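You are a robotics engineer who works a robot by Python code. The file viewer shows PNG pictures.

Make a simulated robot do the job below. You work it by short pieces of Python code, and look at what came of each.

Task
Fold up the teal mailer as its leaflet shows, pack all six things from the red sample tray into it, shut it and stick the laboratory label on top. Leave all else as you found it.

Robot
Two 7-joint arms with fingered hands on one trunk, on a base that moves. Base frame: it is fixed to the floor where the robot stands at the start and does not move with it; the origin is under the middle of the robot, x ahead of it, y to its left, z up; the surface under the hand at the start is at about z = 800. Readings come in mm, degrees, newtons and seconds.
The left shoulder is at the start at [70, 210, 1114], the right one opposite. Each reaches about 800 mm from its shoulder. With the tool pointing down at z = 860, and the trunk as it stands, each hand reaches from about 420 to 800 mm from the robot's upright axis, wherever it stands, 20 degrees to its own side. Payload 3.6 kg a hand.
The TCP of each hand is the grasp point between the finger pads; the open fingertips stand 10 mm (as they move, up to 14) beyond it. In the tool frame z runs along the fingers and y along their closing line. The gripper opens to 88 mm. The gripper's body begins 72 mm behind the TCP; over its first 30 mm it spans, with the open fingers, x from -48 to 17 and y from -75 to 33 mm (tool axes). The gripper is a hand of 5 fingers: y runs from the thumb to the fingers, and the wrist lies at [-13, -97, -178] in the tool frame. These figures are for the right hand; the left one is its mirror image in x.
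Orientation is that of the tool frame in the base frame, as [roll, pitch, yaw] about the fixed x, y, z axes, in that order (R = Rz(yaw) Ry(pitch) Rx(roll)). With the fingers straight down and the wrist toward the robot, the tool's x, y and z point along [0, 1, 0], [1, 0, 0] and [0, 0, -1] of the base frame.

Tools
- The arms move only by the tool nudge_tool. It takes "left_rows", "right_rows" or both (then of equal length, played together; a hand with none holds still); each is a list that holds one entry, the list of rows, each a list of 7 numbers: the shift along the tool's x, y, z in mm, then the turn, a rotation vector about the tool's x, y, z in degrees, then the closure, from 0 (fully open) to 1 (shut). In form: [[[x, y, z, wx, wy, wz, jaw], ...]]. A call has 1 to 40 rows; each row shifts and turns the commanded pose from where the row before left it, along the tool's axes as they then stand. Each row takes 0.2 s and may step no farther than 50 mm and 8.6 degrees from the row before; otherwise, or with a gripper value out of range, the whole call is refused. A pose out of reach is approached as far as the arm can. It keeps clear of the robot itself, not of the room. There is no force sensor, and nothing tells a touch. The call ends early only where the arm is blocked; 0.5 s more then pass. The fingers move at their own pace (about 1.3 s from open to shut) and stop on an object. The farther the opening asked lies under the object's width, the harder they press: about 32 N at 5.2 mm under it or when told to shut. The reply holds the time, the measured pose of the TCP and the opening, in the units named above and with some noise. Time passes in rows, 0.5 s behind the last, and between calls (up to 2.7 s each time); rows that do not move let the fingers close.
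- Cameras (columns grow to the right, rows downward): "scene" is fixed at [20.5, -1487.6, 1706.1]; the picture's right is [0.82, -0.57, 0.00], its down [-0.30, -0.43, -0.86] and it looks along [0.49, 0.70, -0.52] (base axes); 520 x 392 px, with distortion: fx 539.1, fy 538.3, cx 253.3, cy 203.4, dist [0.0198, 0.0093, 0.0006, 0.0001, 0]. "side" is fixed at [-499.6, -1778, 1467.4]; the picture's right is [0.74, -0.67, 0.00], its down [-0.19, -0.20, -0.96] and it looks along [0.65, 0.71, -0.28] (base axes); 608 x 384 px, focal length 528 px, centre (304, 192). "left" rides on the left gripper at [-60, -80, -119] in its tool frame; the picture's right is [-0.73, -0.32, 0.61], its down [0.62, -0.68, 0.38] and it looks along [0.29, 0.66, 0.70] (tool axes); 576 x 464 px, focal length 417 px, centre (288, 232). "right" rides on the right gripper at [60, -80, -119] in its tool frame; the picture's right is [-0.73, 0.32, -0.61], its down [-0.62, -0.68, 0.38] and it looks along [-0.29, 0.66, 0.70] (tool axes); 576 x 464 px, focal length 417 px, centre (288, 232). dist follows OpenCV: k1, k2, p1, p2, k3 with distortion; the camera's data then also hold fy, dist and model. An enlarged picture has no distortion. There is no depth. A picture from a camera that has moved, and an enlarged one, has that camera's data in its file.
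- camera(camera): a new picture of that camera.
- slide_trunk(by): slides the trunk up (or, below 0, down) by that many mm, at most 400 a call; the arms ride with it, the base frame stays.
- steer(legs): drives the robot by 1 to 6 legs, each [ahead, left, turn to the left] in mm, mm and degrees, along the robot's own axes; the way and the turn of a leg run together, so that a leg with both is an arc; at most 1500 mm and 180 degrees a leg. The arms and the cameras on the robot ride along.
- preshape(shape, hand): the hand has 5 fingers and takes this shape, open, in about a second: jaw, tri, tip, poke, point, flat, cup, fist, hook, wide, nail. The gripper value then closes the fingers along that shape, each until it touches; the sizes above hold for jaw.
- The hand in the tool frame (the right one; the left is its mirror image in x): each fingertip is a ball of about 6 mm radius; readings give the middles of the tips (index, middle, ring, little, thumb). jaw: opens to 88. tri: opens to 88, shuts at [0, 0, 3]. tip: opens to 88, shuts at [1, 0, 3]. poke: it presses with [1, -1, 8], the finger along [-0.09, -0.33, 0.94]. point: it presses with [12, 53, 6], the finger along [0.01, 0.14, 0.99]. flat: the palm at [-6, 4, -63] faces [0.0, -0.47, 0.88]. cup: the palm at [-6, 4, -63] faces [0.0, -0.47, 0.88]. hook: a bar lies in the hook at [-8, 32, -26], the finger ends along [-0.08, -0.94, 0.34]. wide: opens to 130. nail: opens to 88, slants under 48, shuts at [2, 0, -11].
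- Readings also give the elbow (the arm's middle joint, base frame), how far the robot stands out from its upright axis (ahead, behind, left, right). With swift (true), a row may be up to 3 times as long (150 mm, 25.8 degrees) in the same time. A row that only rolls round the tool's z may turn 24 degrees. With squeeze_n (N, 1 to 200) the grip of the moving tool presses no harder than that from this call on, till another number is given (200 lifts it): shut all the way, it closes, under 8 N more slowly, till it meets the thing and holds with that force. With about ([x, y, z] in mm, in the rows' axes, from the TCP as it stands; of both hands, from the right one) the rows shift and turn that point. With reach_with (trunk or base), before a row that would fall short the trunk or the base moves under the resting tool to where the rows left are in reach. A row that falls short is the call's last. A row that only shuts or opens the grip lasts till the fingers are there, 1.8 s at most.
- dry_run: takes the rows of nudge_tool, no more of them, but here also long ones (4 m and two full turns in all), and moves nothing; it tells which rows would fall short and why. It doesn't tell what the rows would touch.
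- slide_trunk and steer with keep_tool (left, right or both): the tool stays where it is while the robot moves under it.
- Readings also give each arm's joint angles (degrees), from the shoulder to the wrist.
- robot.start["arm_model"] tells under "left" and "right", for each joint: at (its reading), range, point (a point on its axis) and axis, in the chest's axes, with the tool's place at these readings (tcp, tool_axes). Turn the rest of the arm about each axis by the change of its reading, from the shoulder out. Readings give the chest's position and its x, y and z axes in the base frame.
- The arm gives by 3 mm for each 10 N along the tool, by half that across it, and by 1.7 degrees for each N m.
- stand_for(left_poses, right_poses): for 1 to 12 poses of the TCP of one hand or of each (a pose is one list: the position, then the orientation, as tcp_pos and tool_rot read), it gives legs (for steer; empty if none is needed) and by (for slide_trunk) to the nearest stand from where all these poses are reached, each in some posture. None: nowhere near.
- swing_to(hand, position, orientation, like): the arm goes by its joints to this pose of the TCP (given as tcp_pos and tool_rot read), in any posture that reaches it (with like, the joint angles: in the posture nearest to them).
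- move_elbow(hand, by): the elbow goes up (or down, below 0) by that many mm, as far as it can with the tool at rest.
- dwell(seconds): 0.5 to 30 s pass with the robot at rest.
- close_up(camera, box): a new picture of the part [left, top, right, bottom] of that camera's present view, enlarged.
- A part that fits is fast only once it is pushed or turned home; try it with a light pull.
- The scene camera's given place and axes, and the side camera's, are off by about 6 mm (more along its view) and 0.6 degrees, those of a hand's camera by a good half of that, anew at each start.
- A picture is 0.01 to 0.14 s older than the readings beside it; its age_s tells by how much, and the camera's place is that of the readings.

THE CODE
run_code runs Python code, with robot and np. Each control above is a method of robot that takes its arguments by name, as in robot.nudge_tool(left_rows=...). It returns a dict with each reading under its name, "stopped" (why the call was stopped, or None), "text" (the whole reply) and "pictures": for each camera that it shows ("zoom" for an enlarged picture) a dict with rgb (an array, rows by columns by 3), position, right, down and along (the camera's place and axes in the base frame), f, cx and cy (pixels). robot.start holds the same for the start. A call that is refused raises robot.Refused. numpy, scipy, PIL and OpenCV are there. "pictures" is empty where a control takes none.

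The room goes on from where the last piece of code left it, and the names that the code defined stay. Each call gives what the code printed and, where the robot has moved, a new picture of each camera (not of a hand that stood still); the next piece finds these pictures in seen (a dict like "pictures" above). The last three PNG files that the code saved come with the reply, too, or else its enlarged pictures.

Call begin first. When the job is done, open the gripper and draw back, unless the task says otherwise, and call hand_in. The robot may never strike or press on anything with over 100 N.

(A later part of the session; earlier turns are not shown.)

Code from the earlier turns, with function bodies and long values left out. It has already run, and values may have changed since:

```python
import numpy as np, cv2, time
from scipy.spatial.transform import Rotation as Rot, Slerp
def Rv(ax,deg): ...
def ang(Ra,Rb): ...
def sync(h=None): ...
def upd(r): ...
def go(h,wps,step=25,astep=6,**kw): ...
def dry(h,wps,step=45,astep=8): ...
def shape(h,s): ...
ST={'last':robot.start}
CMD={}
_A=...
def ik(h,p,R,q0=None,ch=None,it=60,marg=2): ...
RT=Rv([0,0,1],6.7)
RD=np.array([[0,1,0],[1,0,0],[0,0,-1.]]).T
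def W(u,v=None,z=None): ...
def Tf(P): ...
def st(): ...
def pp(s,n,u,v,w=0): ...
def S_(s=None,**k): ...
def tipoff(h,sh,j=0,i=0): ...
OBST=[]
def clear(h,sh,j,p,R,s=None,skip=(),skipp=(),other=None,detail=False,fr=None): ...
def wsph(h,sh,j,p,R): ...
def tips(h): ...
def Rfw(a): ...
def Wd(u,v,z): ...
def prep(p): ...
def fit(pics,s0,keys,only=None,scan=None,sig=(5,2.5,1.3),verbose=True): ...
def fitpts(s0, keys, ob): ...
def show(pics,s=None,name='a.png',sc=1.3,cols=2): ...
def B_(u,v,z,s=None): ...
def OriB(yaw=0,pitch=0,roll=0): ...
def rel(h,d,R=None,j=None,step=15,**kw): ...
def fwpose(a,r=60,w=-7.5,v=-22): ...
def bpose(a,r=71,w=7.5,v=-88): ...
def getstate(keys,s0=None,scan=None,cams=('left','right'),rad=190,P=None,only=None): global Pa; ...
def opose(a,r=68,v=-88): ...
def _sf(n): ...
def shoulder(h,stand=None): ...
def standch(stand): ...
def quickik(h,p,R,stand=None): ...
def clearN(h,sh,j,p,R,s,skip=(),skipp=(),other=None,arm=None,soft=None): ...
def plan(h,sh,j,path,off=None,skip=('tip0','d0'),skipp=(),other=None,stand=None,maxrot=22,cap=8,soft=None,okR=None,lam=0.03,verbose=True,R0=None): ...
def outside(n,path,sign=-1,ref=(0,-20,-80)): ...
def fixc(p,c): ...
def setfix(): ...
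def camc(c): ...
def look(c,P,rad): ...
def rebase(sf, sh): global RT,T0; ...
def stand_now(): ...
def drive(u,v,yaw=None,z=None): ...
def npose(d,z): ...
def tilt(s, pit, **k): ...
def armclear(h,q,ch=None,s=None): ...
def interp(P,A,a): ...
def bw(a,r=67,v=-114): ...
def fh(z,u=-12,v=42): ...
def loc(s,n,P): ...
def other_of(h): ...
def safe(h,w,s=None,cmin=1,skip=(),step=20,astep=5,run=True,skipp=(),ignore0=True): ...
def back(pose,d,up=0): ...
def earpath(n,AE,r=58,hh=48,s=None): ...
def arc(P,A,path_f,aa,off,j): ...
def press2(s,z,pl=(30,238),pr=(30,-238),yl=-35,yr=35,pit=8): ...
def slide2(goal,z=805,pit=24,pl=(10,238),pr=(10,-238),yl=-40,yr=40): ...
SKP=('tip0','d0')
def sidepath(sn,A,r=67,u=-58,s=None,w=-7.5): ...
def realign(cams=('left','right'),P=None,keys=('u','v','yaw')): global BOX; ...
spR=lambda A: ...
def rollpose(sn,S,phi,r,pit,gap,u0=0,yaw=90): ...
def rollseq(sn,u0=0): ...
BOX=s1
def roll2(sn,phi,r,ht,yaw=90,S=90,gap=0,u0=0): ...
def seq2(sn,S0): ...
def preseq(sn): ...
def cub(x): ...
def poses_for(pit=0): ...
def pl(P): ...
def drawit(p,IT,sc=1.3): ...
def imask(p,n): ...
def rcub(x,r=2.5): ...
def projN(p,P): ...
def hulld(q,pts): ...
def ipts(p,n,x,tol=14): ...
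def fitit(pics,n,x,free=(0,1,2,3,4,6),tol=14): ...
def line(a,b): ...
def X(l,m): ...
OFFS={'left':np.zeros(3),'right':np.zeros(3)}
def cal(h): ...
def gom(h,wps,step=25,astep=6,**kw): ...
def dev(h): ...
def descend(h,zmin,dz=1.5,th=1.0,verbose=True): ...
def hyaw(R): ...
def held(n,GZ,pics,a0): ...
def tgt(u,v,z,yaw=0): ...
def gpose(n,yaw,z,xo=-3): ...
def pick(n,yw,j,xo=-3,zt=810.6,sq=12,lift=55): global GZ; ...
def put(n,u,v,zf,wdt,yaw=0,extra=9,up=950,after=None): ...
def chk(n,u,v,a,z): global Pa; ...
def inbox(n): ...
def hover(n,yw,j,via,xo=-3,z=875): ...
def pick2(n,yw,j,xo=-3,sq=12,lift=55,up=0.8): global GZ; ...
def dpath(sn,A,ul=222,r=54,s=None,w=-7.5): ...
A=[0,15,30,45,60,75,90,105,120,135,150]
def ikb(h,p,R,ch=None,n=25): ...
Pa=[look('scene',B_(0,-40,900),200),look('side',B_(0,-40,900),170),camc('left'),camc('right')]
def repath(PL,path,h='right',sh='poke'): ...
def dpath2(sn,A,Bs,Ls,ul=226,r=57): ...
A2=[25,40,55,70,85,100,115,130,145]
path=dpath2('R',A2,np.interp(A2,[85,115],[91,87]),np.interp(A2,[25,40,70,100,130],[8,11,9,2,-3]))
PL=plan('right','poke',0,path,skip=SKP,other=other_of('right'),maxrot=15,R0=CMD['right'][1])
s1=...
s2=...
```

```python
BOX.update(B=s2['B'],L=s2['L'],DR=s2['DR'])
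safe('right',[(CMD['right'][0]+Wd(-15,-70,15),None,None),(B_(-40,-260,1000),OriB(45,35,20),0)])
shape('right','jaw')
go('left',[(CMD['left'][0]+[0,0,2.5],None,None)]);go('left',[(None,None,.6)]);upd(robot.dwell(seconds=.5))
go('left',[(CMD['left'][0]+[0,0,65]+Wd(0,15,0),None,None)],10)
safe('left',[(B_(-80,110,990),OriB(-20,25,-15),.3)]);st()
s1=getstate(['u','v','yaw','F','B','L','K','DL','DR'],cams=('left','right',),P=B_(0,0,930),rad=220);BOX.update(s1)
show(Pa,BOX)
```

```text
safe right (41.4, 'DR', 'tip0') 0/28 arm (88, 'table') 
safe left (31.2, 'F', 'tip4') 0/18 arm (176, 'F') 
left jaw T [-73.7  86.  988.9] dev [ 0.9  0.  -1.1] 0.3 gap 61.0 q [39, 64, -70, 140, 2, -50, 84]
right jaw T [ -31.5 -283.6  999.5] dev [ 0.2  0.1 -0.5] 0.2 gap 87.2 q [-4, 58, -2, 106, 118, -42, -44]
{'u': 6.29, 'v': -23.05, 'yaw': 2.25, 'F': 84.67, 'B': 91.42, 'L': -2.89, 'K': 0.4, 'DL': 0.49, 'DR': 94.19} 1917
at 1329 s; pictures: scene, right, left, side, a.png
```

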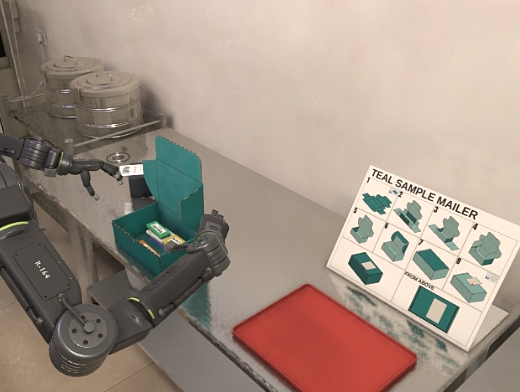

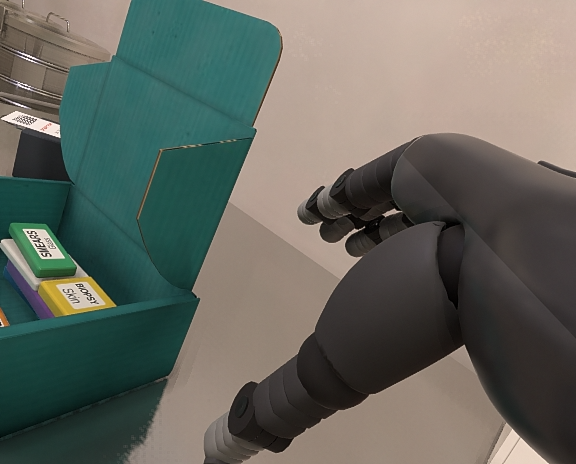

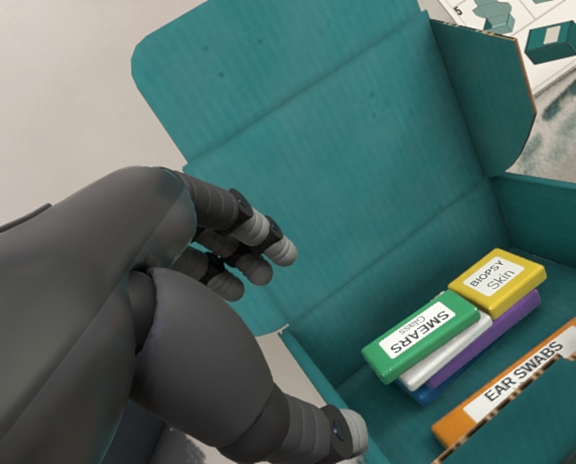

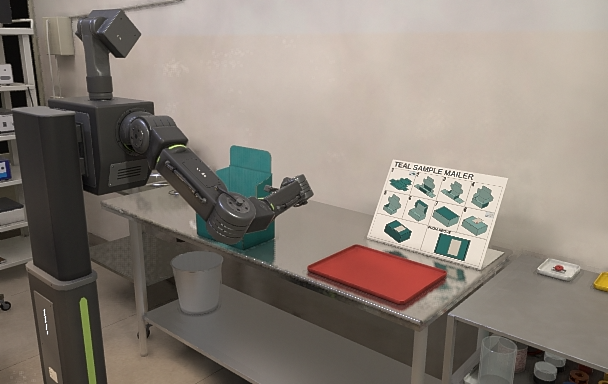

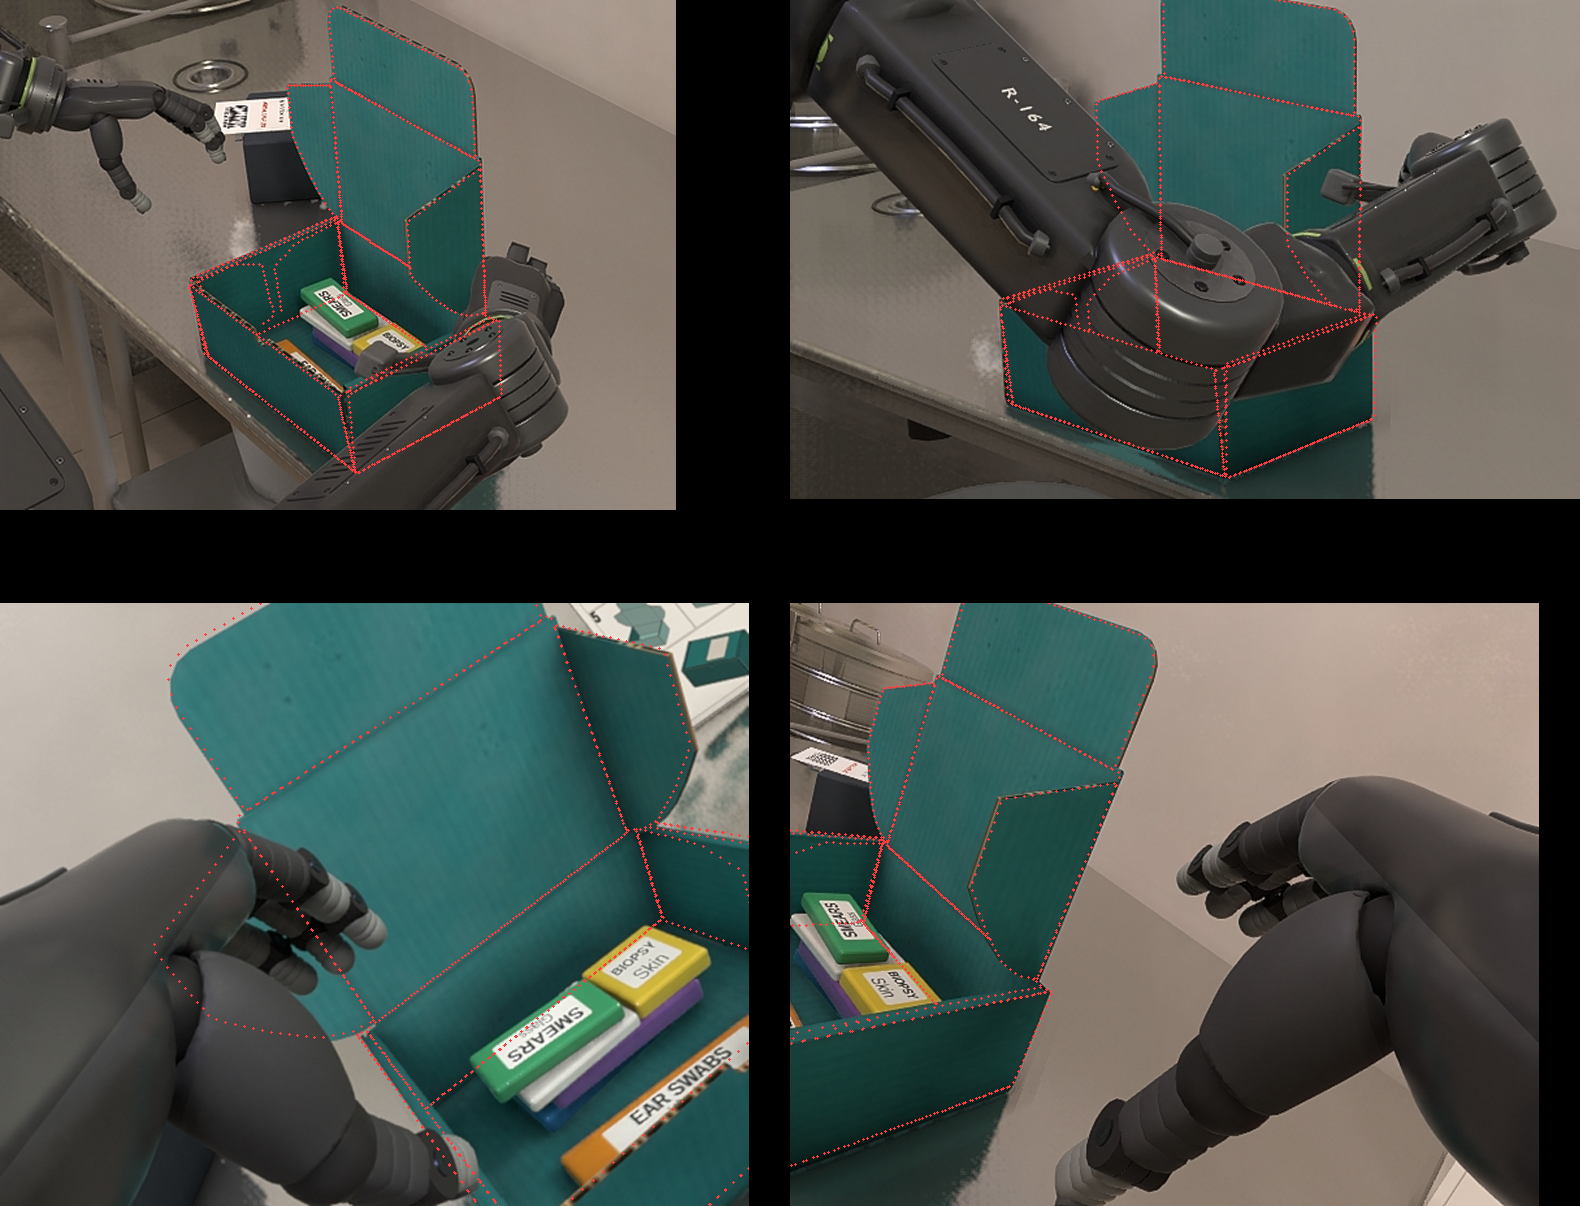

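```python
BOX.update(K=0,DL=0)
OBST.append(('label',W(120,345,878),RT@Rv([0,0,1],-33),np.array([62,45,3])))
ph,Rh=B_(-80,30,852),OriB(4,0,20)
oth=wsph('right','jaw',1.0,ph,Rh)
A2=[0,10,25,40,55,70,85,100,115,130,145]
BL_=lambda A:(np.full(len(A),91.),np.interp(A,[0,25,40,70,100,130],[-3,8,10,8,2,-7]))
path=dpath2('L',A2,*BL_(A2),ul=230,r=56)
PL=plan('left','poke',0,path,skip=SKP,other=oth,maxrot=15)
pre=(PL[0][0]+Wd(8,55,10),PL[0][1],0)
safe('left',[(B_(-80,250,1020),OriB(-35,25,-15),0)])
shape('left','poke')
w=[(B_(0,280,1010),Rot.from_matrix(np.array([CMD['left'][1],pre[1]])).mean().as_matrix(),0),(pre[0]+Wd(-20,20,40),pre[1],0),pre]
print(dry('left',w+PL)[:300])
safe('left',w,run=False)
wr=[(B_(-70,-130,1000),OriB(25,12,15),.3),(B_(-75,-40,985),OriB(15,5,15),.55),(ph+[0,0,65]+Wd(0,-15,0),Rh,.55)]
print(dry('right',wr+[(ph,Rh,.55)])[:300])
```

```text
left poke 0 clear [4, 4, 5, 8, 8, 8, 8, 8, 8, 8, 7] reach [24, 30, 34, 41, 46, 51, 56, 60, 64, 65, 66] rot [1, 2, 2, 2, 1, 3, 2, 5, 5, 5]
     z[-0.01, -0.99, -0.11] y[1.0, -0.0, -0.03] -> z[0.03, -0.99, -0.13] y[1.0, 0.04, -0.07] -> z[0.34, -0.92, -0.2] y[0.94, 0.35, -0.05]
safe left (87.5, 'SL', 'tip4') 0/18 arm (236, 'SL') 
every row is in reach
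left fingertips at the last pose, as now bent (base frame): [[556.0, -222.0, 957.0], [528.0, -188.0, 957.0], [522.0, -183.0, 945.0], [517.0, -177.0, 935.0], [536.0, -193.0, 972.0]]
safe left (35.0, 'DL', 'tip0') 28/29 arm (72, 'label') 
every row is in reach
right fingertips at the last pose, as now bent (base frame): [[478.0, -261.0, 852.0], [482.0, -274.0, 846.0], [486.0, -287.0, 844.0], [485.0, -305.0, 854.0], [383.0, -289.0, 852.0]]
at 1333 s; pictures: scene, left, side
```

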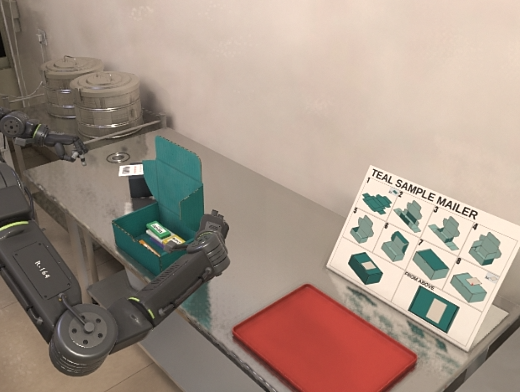

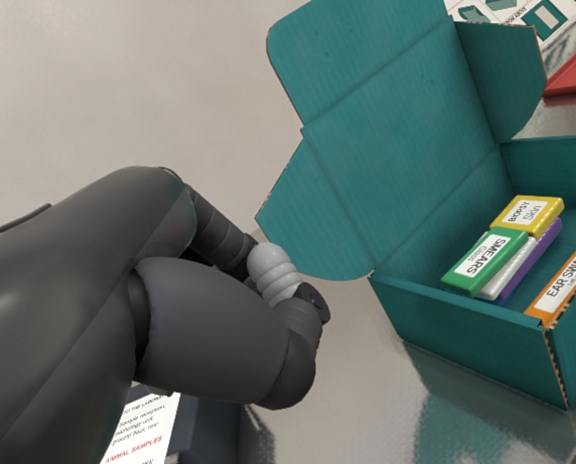

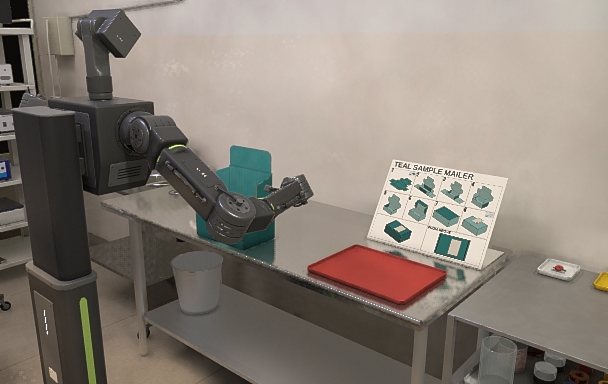

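```python
safe('left',w)
safe('right',wr);cal('right')
safe('right',[(ph-OFFS['right'],Rh,.55)],step=10);st()
go('right',[(None,None,.8)]);go('right',[(None,None,1.0)],squeeze_n=28);upd(robot.dwell(seconds=.5))
go('right',[(CMD['right'][0]-[0,0,3],None,None)],1.5);st()
s1=getstate(['u','v','yaw','F','B','L'],cams=('left','right',),P=B_(0,20,900),rad=200);BOX.update(s1)
show(Pa,BOX)
```

```text
safe left (35.0, 'DL', 'tip0') 28/29 arm (72, 'label') 
safe right (26.8, 'DR', 'f2') 21/40 arm (157, 'DR') 
safe right (12.6, 'F', 'tip4') 3/9 arm (117, 'F') 
left poke T [ 94.  200.6 961.1] dev [ 0.8  0.2 -1.3] 0.2 gap 0.0 q [32, 40, -33, 61, 140, -49, -11]
right jaw T [-76.9   2.9 850.4] dev [-0.2 -0.6 -0.5] 0.5 gap 39.3 q [29, 27, -66, 111, 11, -65, 73]
left poke T [ 93.7 200.7 961.3] dev [ 0.4  0.3 -1.1] 0.2 gap 0.0 q [32, 40, -33, 61, 140, -50, -11]
right jaw T [-76.4   3.9 848.8] dev [0.3 0.4 0.9] 0.4 gap 0.0 q [29, 27, -66, 111, 10, -65, 73]
{'u': 4.13, 'v': -22.77, 'yaw': 2.06, 'F': 87.02, 'B': 91.58, 'L': -2.99} 1584
at 1349 s; pictures: scene, right, left, side, a.png
```

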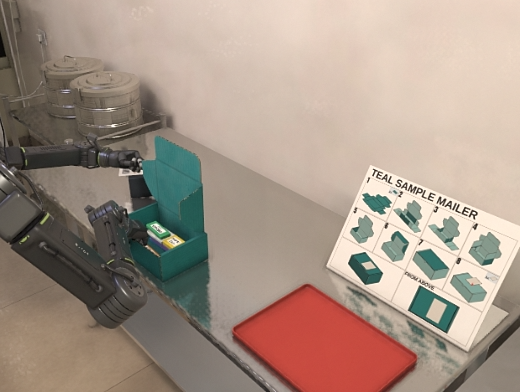

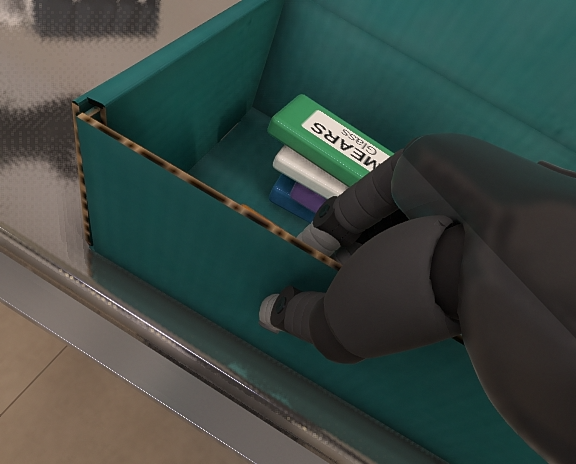

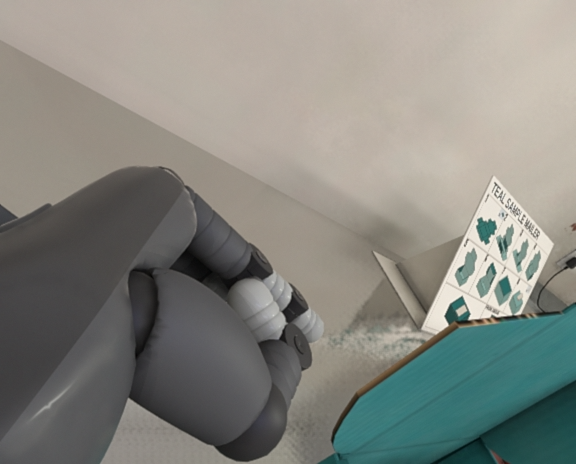

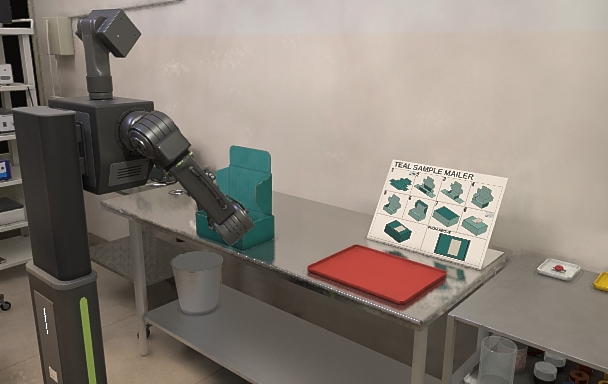

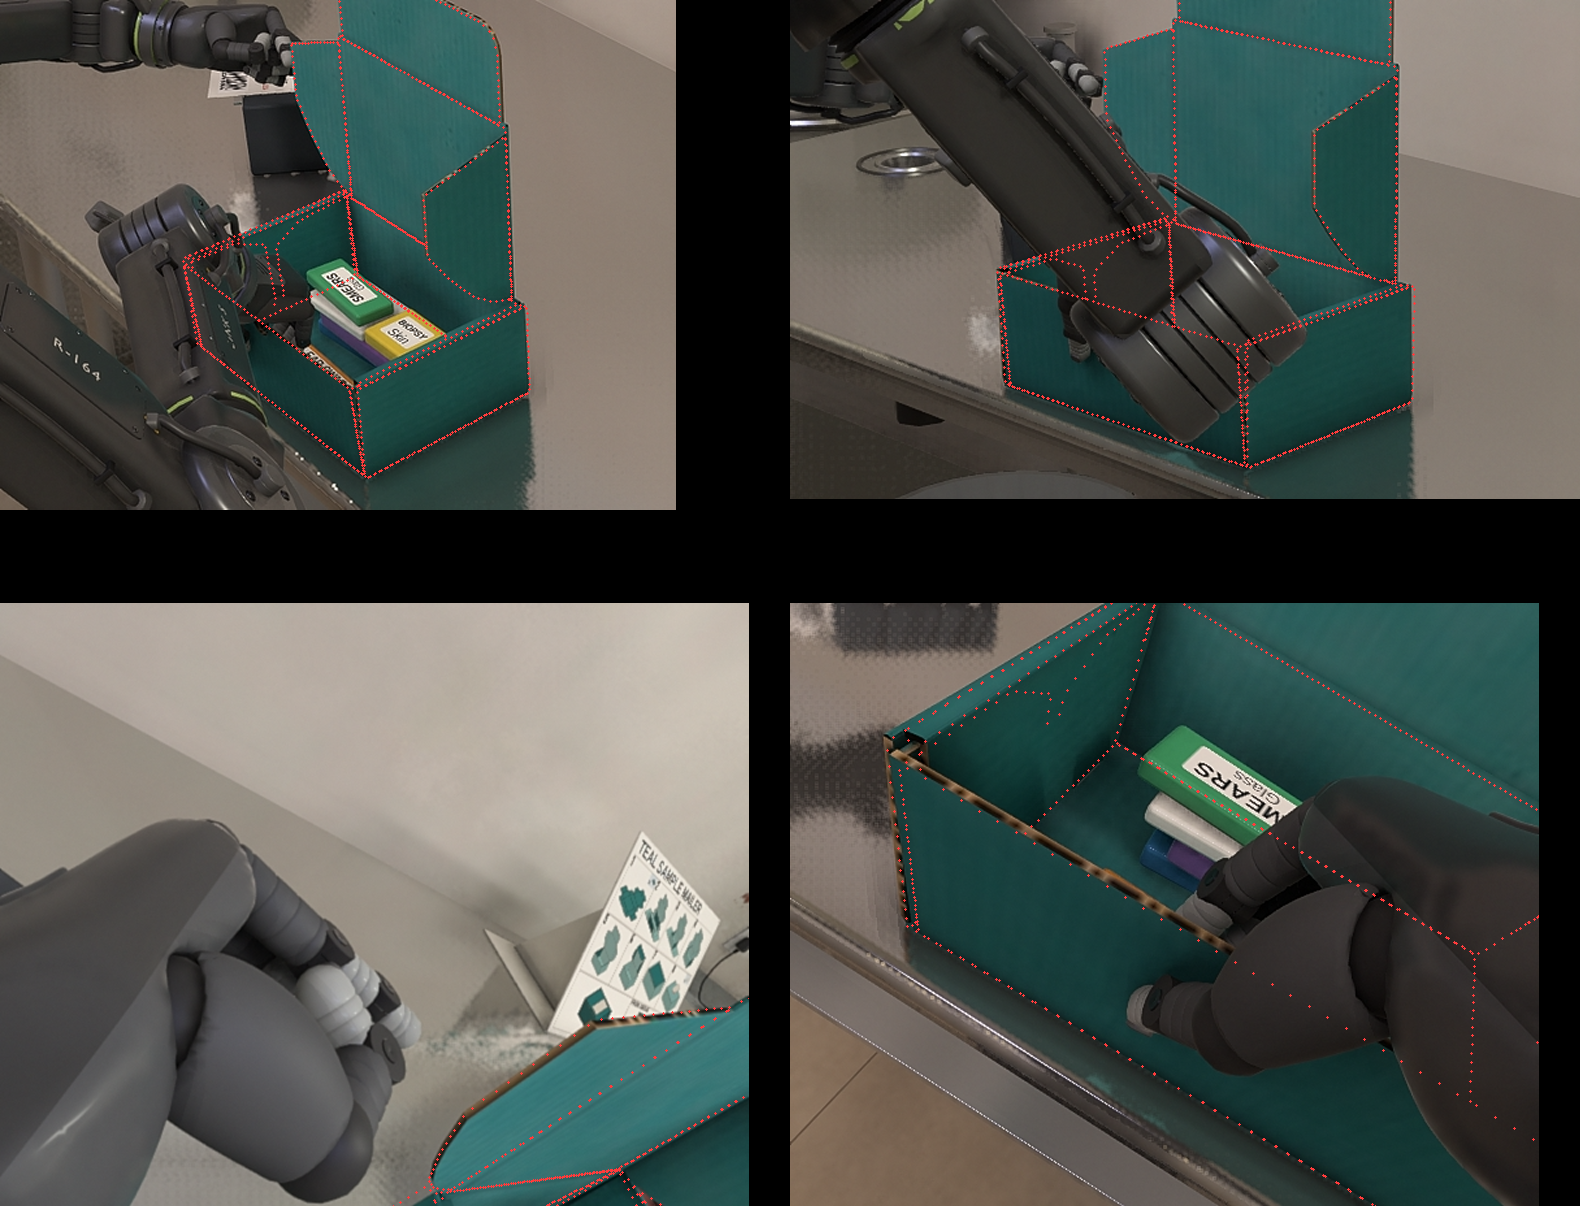

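```python
PL=repath(PL,dpath2('L',A2,*BL_(A2),ul=230,r=56),'left')
go('left',[(PL[0][0]+Wd(7,0,0),PL[0][1],0)],10)
go('left',PL[:4],4,3)
s1=getstate(['B','L','DL'],S_(BOX,DL=40,L=10),scan={'L':range(-10,30,2),'DL':range(10,60,2)},cams=('left',),P=B_(30,40,920),rad=200)
lc=loc(s1,'DL',tips('left')[0]);print(lc);show(Pa,s1,'b.png',1.0,3)
assert 145<lc[1]<172 and -12<lc[2]<-2
go('left',PL[4:7],4,3);st()
s1=getstate(['B','L','DL'],S_(s1,DL=85,L=6),scan={'L':range(-10,30,2),'DL':range(50,100,2)},cams=('left','right',),P=B_(30,40,920),rad=200)
print(loc(s1,'DL',tips('left')[0]));show(Pa,s1,sc=1.0)
```

```text
{'B': 92.66, 'L': 8.89, 'DL': 38.92} 1399
[231.6 162.1  -9.8]
left poke T [ 12.2  99.7 948. ] dev [-0.7  0.5  1.4] 0.5 gap 0.0 q [16, 46, -39, 96, 134, -18, -2]
right jaw T [-76.4   3.8 848.6] dev [0.3 0.3 0.7] 0.5 gap 0.0 q [29, 27, -66, 111, 10, -65, 73]
{'B': 92.0, 'L': 5.91, 'DL': 88.14} 1640
[232.8 157.8  -9.3]
at 1358 s; pictures: scene, left, side, b.png, a.png
```

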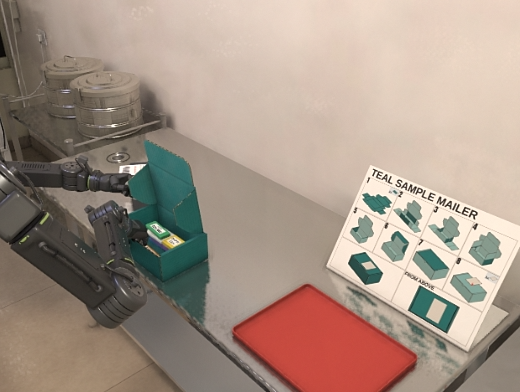

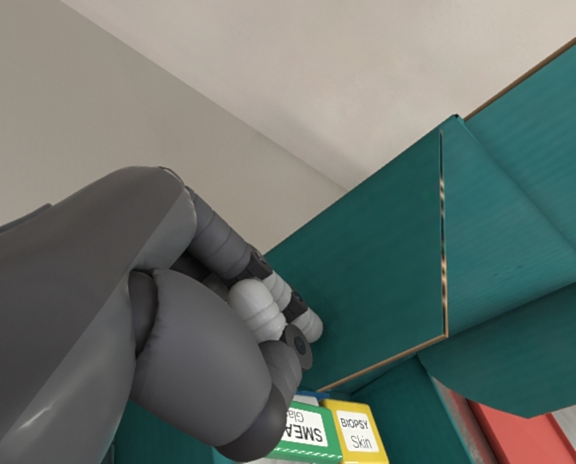

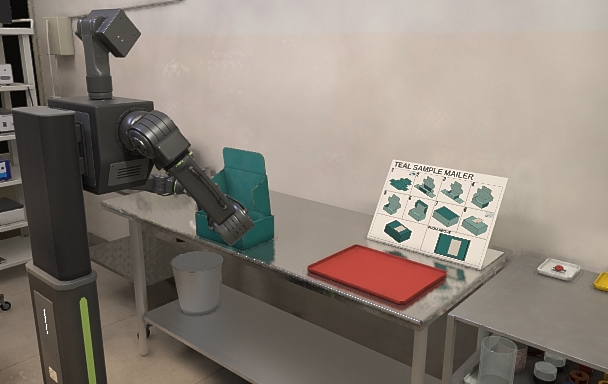

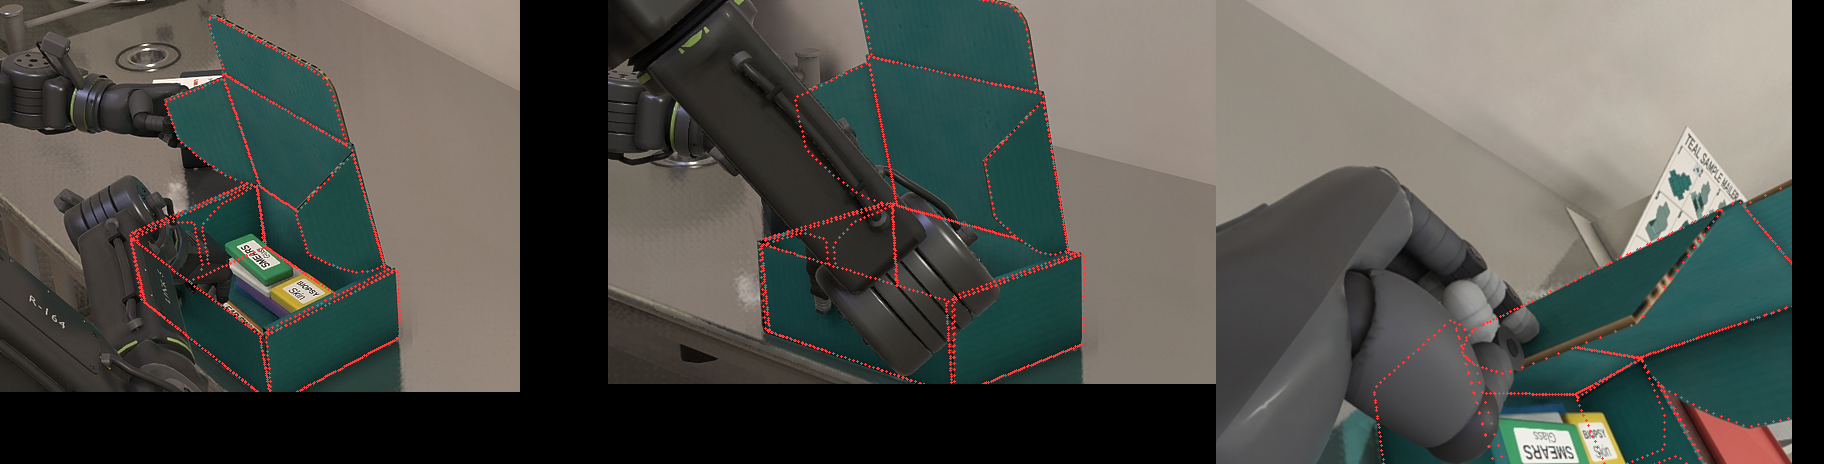

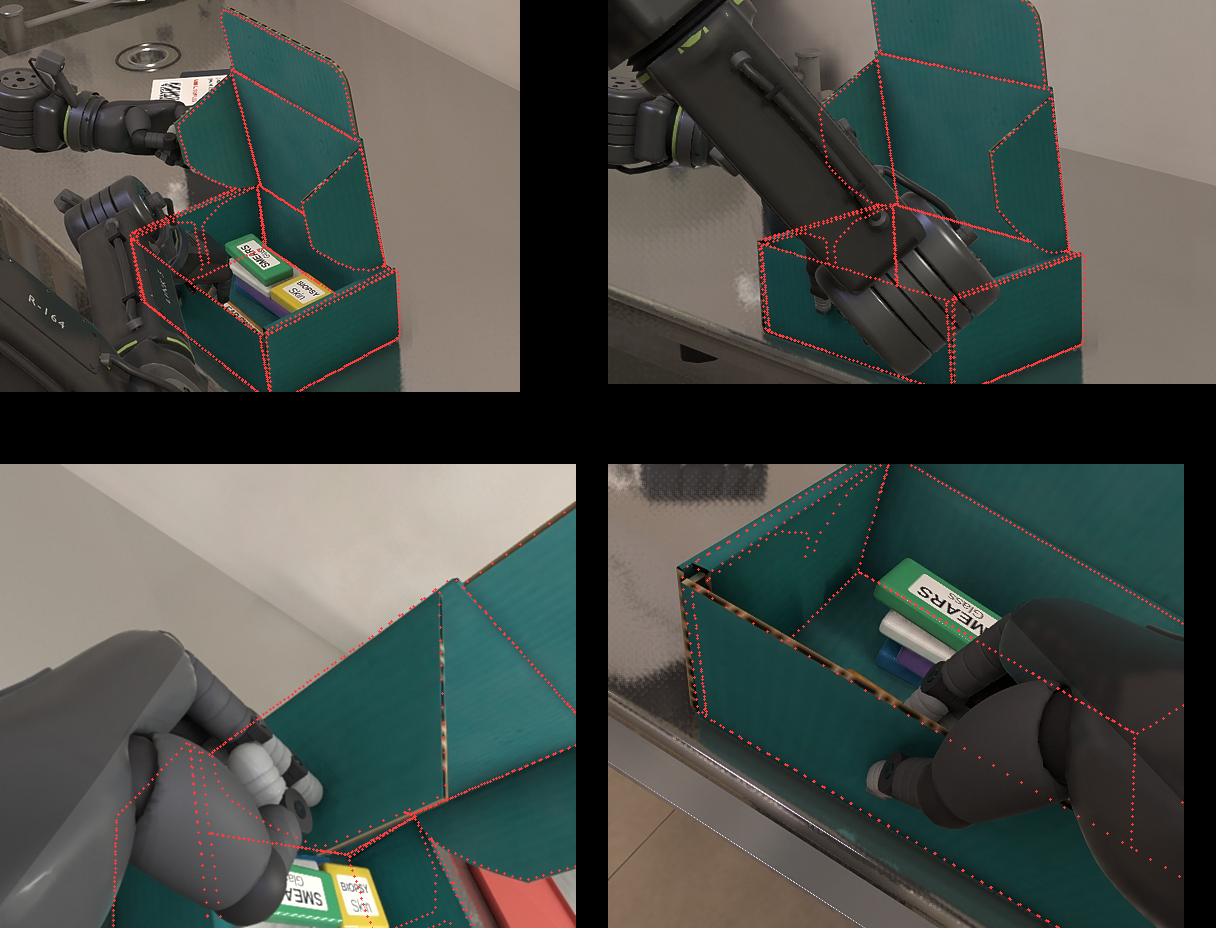

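```python
go('left',PL[7:10],4,3);upd(robot.dwell(seconds=1.5));st()
s1=getstate(['B','L','DL'],S_(s1,DL=130,L=-6),scan={'L':range(-20,20,2),'DL':range(110,150,2)},cams=('left','right',),P=B_(30,40,920),rad=200)
print(loc(s1,'DL',tips('left')[0]));show(Pa,s1,'b.png',sc=1.0)
go('left',PL[8:5:-1]+[(PL[6][0]+Wd(0,25,0),None,None)],4,3);upd(robot.dwell(seconds=1))
s2=getstate(['B','L','DL','DR'],S_(s1,DL=92,L=-3),scan={'L':range(-20,20,2),'DL':range(70,110,2)},cams=('left','right',),P=B_(30,40,920),rad=200)
show(Pa,s2,sc=1.0)
```

```text
left poke T [ 35.1  56.5 958.3] dev [-0.9 -0.9  0.8] 0.4 gap 0.0 q [32, 48, -63, 102, 133, 12, 5]
right jaw T [-76.3   3.6 849.3] dev [0.3 0.1 1.4] 0.4 gap 0.0 q [29, 27, -66, 111, 10, -65, 73]
{'B': 90.66, 'L': -4.66, 'DL': 132.54} 1445
[232.2 162.2  -6.8]
{'B': 90.97, 'L': -0.95, 'DL': 95.97, 'DR': 95.57} 1609
at 1368 s; pictures: scene, left, side, b.png, a.png
```

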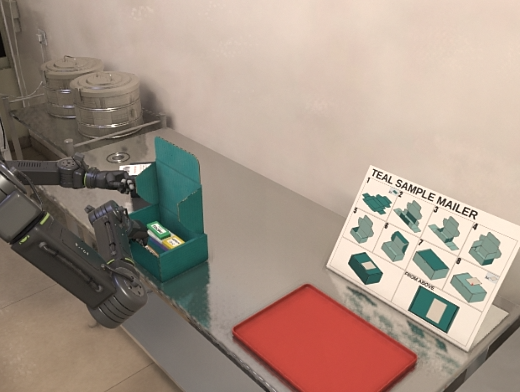

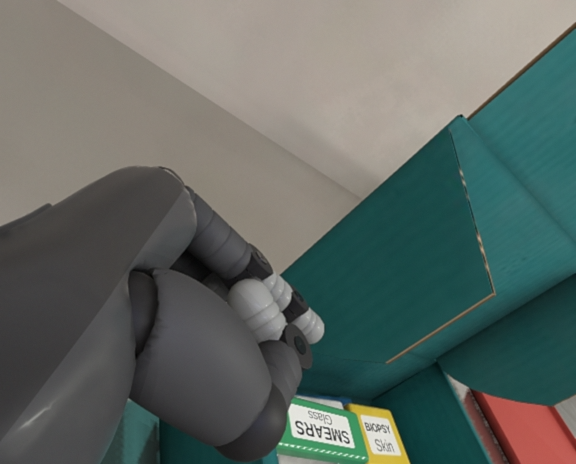

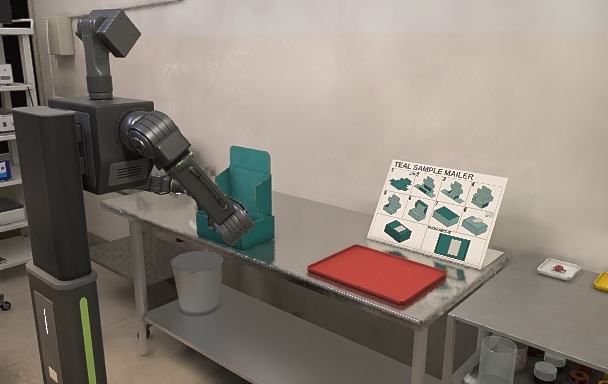

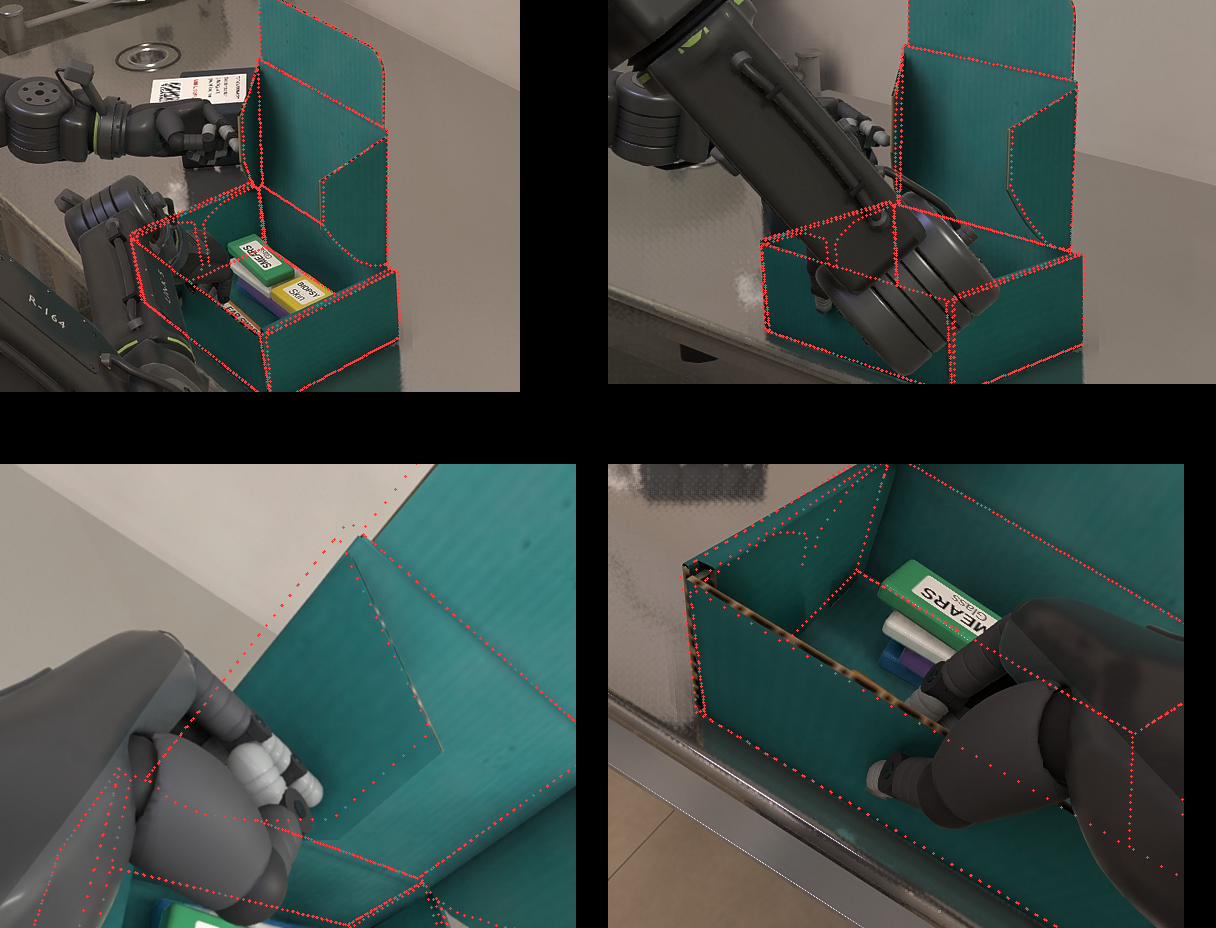

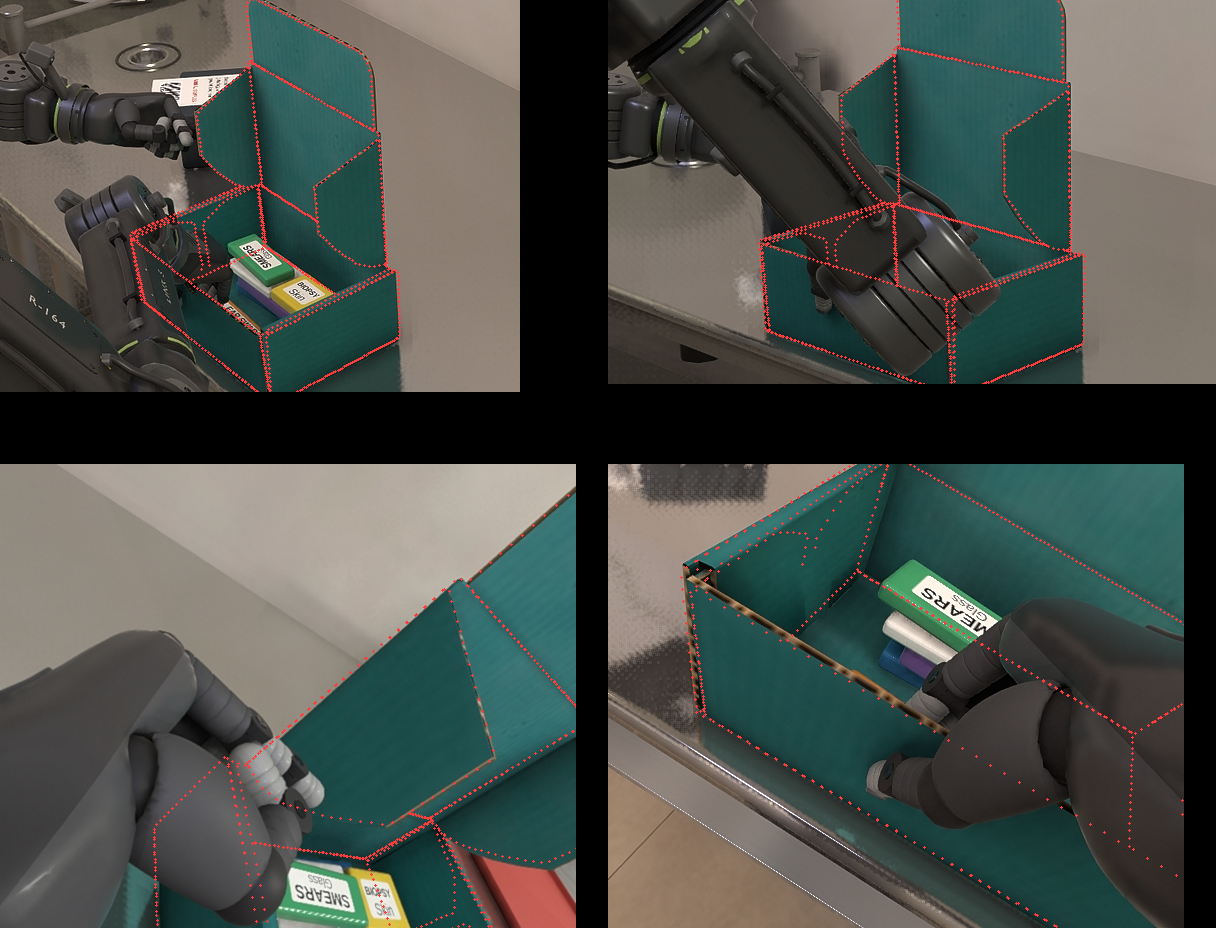

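```python
BOX.update({k:s2[k] for k in ('B','L','DL','DR')})
safe('left',[(CMD['left'][0]+Wd(-15,60,25),None,None),(B_(-20,230,1060),OriB(-45,35,-20),0)])
shape('left','jaw')
go('right',[(CMD['right'][0]+[0,0,1.5],None,None)]);go('right',[(None,None,.6)]);upd(robot.dwell(seconds=.5))
go('right',[(CMD['right'][0]+[0,0,62]+Wd(0,-15,0),None,None)],10)
s1=getstate(['u','v','yaw','F','B','L','K','DL','DR'],cams=('left','right',),P=B_(0,0,930),rad=220);BOX.update(s1)
for u in (-40,-48,-55):
    for pit in (0,8):
        print(u,pit,clear('right','jaw',.6,B_(u,-116,862),OriB(90,pit),BOX,detail=True)[:2])
def kpose(K,L,pit,r=62,v0=15,roll=0):
    s=S_(K=K,L=L);return (pp(s,'K',310+r,v0,0),RT@Rv([0,0,1],BOX['yaw'])@Rv([0,1,0],-pit)@Rv([1,0,0],roll)@RD,1.0),s
KK=[0,10,20,30,40,50,60,70,80,90,100]
def kpath(): return [kpose(K,np.interp(K,[0,100],[BOX['L'],-3]),np.interp(K,[0,20,40,60,80,100],[12,34,51,64,74,82])) for K in KK]
KP=kpath()
for x,s in KP: print(s['K'],np.round(Tf(x[0])),clear('left','jaw',.9,x[0],x[1],s,detail=True,skipp=('K',))[0])
wl=[(B_(20,120,1140),OriB(-20,20,-5),.5),(KP[0][0][0]-KP[0][0][1][:,2]*45,KP[0][0][1],.5)]
print(dry('left',wl+[x for x,s in KP])[:300])
```

```text
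safe left (42.8, 'DL', 'tip0') 0/27 arm (131, 'table') 
{'u': 1.52, 'v': -24.08, 'yaw': 0.19, 'F': 86.94, 'B': 90.28, 'L': -0.17, 'K': 0.28, 'DL': 94.08, 'DR': 95.82} 1873
-40 0 [(6.7, 'DR', 'palm'), (12.1, 'SR', 'tip4')]
-40 8 [(7.6, 'DR', 'palm'), (11.7, 'SR', 'tip4')]
-48 0 [(12.1, 'SR', 'tip4'), (12.4, 'IR', 'tip0')]
-48 8 [(11.7, 'SR', 'tip4'), (12.7, 'IR', 'tip0')]
-55 0 [(11.0, 'F', 'f0'), (12.1, 'SR', 'tip4')]
-55 8 [(11.2, 'F', 'f0'), (11.7, 'SR', 'tip4')]
0 [  78.   -9. 1096.] (50.8, 'L', 'tip4')
10 [  68.   -9. 1096.] (50.6, 'L', 'tip4')
20 [  59.   -9. 1093.] (50.4, 'L', 'tip4')
30 [  50.   -9. 1089.] (50.6, 'L', 'tip4')
40 [  42.   -9. 1083.] (50.8, 'L', 'tip4')
50 [  35.   -9. 1075.] (51.4, 'L', 'tip4')
60 [  29.   -9. 1067.] (52.0, 'L', 'tip4')
70 [  25.   -9. 1058.] (52.3, 'L', 'tip0')
80 [  23.   -9. 1047.] (51.5, 'L', 'tip0')
90 [  22.   -9. 1037.] (50.6, 'L', 'tip1')
100 [  24.   -9. 1026.] (49.7, 'L', 'tip1')
left hand would fall short: row 7, 8, 9, 10, 11, 12, 13 (row 7: joint 3, 6 at its end (1 is at the shoulder); short by 8.0 mm and 7.0 degrees; the last pose is in reach with the trunk moved by 100.0 mm; with reach_with the robot looks for a place from which the rows are in reach)
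left fingertips at
at 1378 s; pictures: scene, right, left, side, 1430_zoom.png, 1431_zoom.png
```

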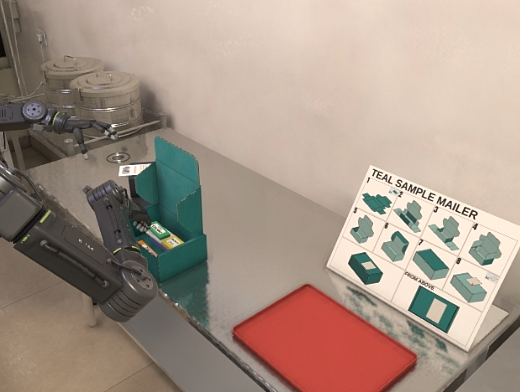

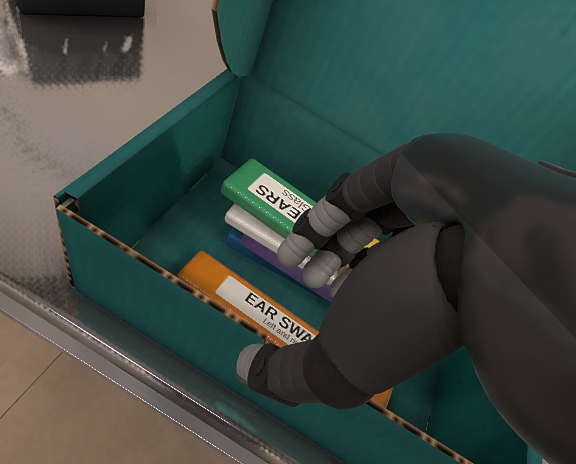

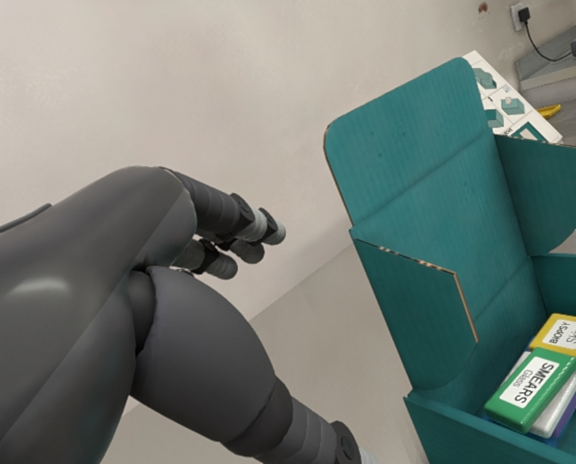

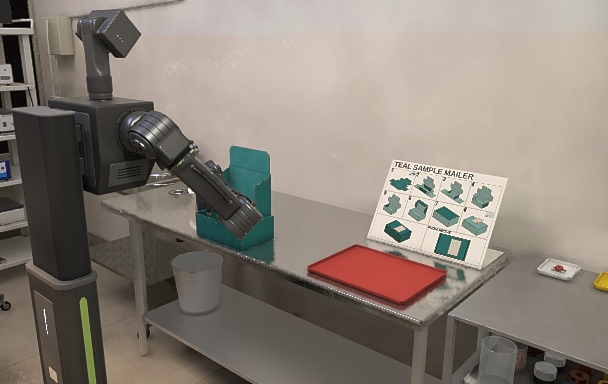

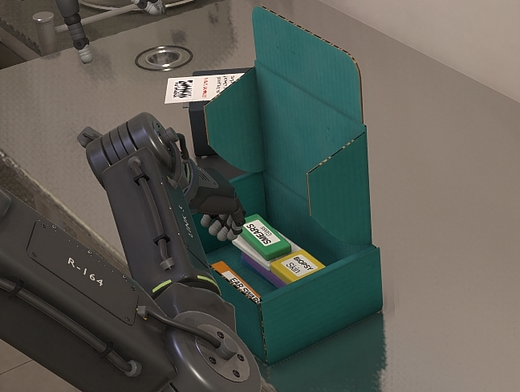

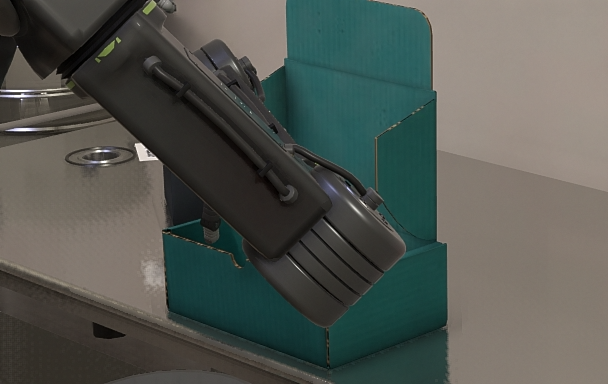

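```python
def track(h,poses,q0,ch=None):
    q=np.array(q0,float);rg=_A[h]['rng'];m=999;E=0;qs=[]
    for p,R,*_ in poses:
        q,e=ik(h,p,R,q,ch);E=max(E,e);m=min(m,float(np.min(np.minimum(q-rg[:,0],rg[:,1]-q))));qs.append(q)
    return round(m),round(E,1),qs
st()
for v0 in (15,50,70):
    KP=[kpose(K,np.interp(K,[0,100],[BOX['L'],-3]),np.interp(K,[0,20,40,60,80,100],[12,34,51,64,74,82]),v0=v0) for K in KK]
    P=[x for x,s in KP]
    for m,q in ikb('left',*P[-1][:2],n=12)[:4]:
        r=track('left',P[::-1],q);print(v0,round(m),q.round().astype(int).tolist(),r[:2],r[2][-1].round().astype(int).tolist())
```

```text
left jaw T [ -24.2  206.7 1060.2] dev [-0.1  0.4  0.2] 0.3 gap 82.9 q [6, 72, -14, 116, 118, -26, -30]
right jaw T [-77.2 -10.8 911. ] dev [-0.6  0.7 -0.4] 0.3 gap 35.1 q [33, 30, -63, 121, 17, -74, 73]
15 9 [28, 20, -72, 98, 92, 72, -78] (2, 42.7) [29, -21, -16, 105, 155, 79, -170]
15 8 [30, 21, -73, 98, 93, 73, -78] (2, 42.7) [29, -21, -16, 105, 155, 79, -170]
15 7 [-7, -16, -19, 98, 15, 27, -37] (2, 42.7) [29, -21, -16, 105, 155, 79, -170]
15 5 [32, 21, -76, 98, -85, -76, 102] (2, 42.7) [29, -21, -16, 105, -25, -79, 10]
50 11 [-7, -12, -17, 101, 18, 25, -36] (2, 42.8) [28, -21, -12, 108, -23, -79, 4]
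50 11 [26, 25, -68, 101, 91, 70, -76] (2, 45.7) [28, -21, -14, 107, 153, 79, -170]
50 10 [28, 26, -70, 101, 93, 71, -76] (2, 45.7) [28, -21, -14, 107, 153, 79, -170]
50 9 [-8, -14, -15, 101, 10, 25, -30] (2, 42.8) [28, -21, -12, 108, -23, -79, 4]
70 14 [-7, -9, -16, 103, 20, 24, -35] (2, 43.0) [27, -21, -9, 110, -23, -79, 1]
70 13 [24, 28, -66, 103, 91, 68, -74] (2, 49.2) [27, -18, -13, 109, 156, 79, -170]
70 11 [-8, -12, -14, 103, 11, 24, -28] (2, 43.0) [27, -21, -9, 110, -23, -79, 1]
70 10 [27, 29, -70, 103, 93, 71, -74] (2, 49.2) [27, -18, -13, 109, 156, 79, -170]
at 1378 s; pictures: none, as the robot has not moved
```

```python
s0=stand_now();print(s0)
for v0 in (30,60):
  KP=[kpose(K,np.interp(K,[0,100],[BOX['L'],-3]),np.interp(K,[0,20,40,60,80,100],[15,34,50,62,71,78]),v0=v0) for K in KK];P=[x for x,s in KP]
  for z in (1300,1345,1385):
    ch=standch((s0[0],s0[1],z,s0[3]));best=[]
    for k in (0,5,10):
      for m,q in ikb('left',*P[k][:2],ch=ch,n=6)[:3]:
        a=track('left',P[k::-1],q,ch);b=track('left',P[k:],q,ch);best.append((min(a[0],b[0])-max(a[1],b[1]),a[2][-1].round().astype(int).tolist(),b[2][-1].round().astype(int).tolist()))
    best.sort(reverse=True);o=ikb('right',B_(-48,-116,862),OriB(90,5),ch,n=5)
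    print(v0,z,best[0],'right',round(o[0][0]) if o else None)
```

```text
[-505.   -22.3 1243.6    0.1]
30 1300 (-7.9, [25, -21, -14, 104, -25, -79, 8], [9, 12, -49, 92, -108, -54, 112]) right 40
30 1345 (1.9, [24, -12, -21, 101, 160, 79, -162], [25, 18, -74, 81, 87, 75, -63]) right 41
30 1385 (7.8, [21, -11, -21, 98, -21, -73, 20], [8, 5, -45, 70, -126, -59, 132]) right 40
60 1300 (-7.9, [24, -21, -10, 107, -23, -79, 3], [6, 14, -44, 95, -110, -50, 115]) right 40
60 1345 (2.8, [22, -14, -14, 104, -20, -78, 10], [5, 11, -42, 84, -121, -52, 126]) right 41
60 1385 (6.8, [22, -4, -22, 101, -15, -74, 22], [5, 7, -41, 73, -128, -56, 135]) right 40
at 1378 s; pictures: none, as the robot has not moved
```

```python
safe('right',[(B_(-75,-40,935),OriB(20,3,12),.6),(B_(-65,-125,945),OriB(65,5,0),.6),(B_(-52,-120,925),OriB(88,5),.6)])
upd(robot.slide_trunk(by=135,keep_tool='both'));upd(robot.dwell(seconds=.5));sync();print(stand_now());st()
OFFS['right']=np.zeros(3)
safe('right',[(B_(-48,-116,880),OriB(94,5),.6)],step=10);cal('right')
gom('right',[(B_(-48,-116,862),OriB(94,5),.6)],6);st()
s1=getstate(['u','v','yaw'],cams=('left','right',),P=B_(0,0,930),rad=220)
show(Pa,BOX,sc=1.0)
```

```text
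safe right (9.1, 'DR', 'f3') 25/26 arm (128, 'DR') 
[-503.4  -21.1 1380.9    0.1]
left jaw T [ -25.   206.7 1059.8] dev [0. 0. 0.] 0.0 gap 82.9 q [0, 54, -16, 101, 120, -31, -54]
right jaw T [ -49.1 -145.2  923.9] dev [0. 0. 0.] 0.0 gap 35.1 q [43, 42, -72, 82, 99, -48, -70]
safe right (6.1, 'DR', 'f3') 4/6 arm (100, 'DR') 
left jaw T [ -25.5  207.3 1061.5] dev [-0.4  0.6  1.7] 0.0 gap 82.9 q [0, 54, -16, 101, 120, -31, -54]
right jaw T [ -45.7 -139.   861.3] dev [-0.2  1.7  1.6] 0.2 gap 35.1 q [39, 32, -70, 64, 103, -52, -88]
{'u': 0.55, 'v': -23.0, 'yaw': 0.44} 1716
at 1389 s; pictures: scene, right, side, a.png
```

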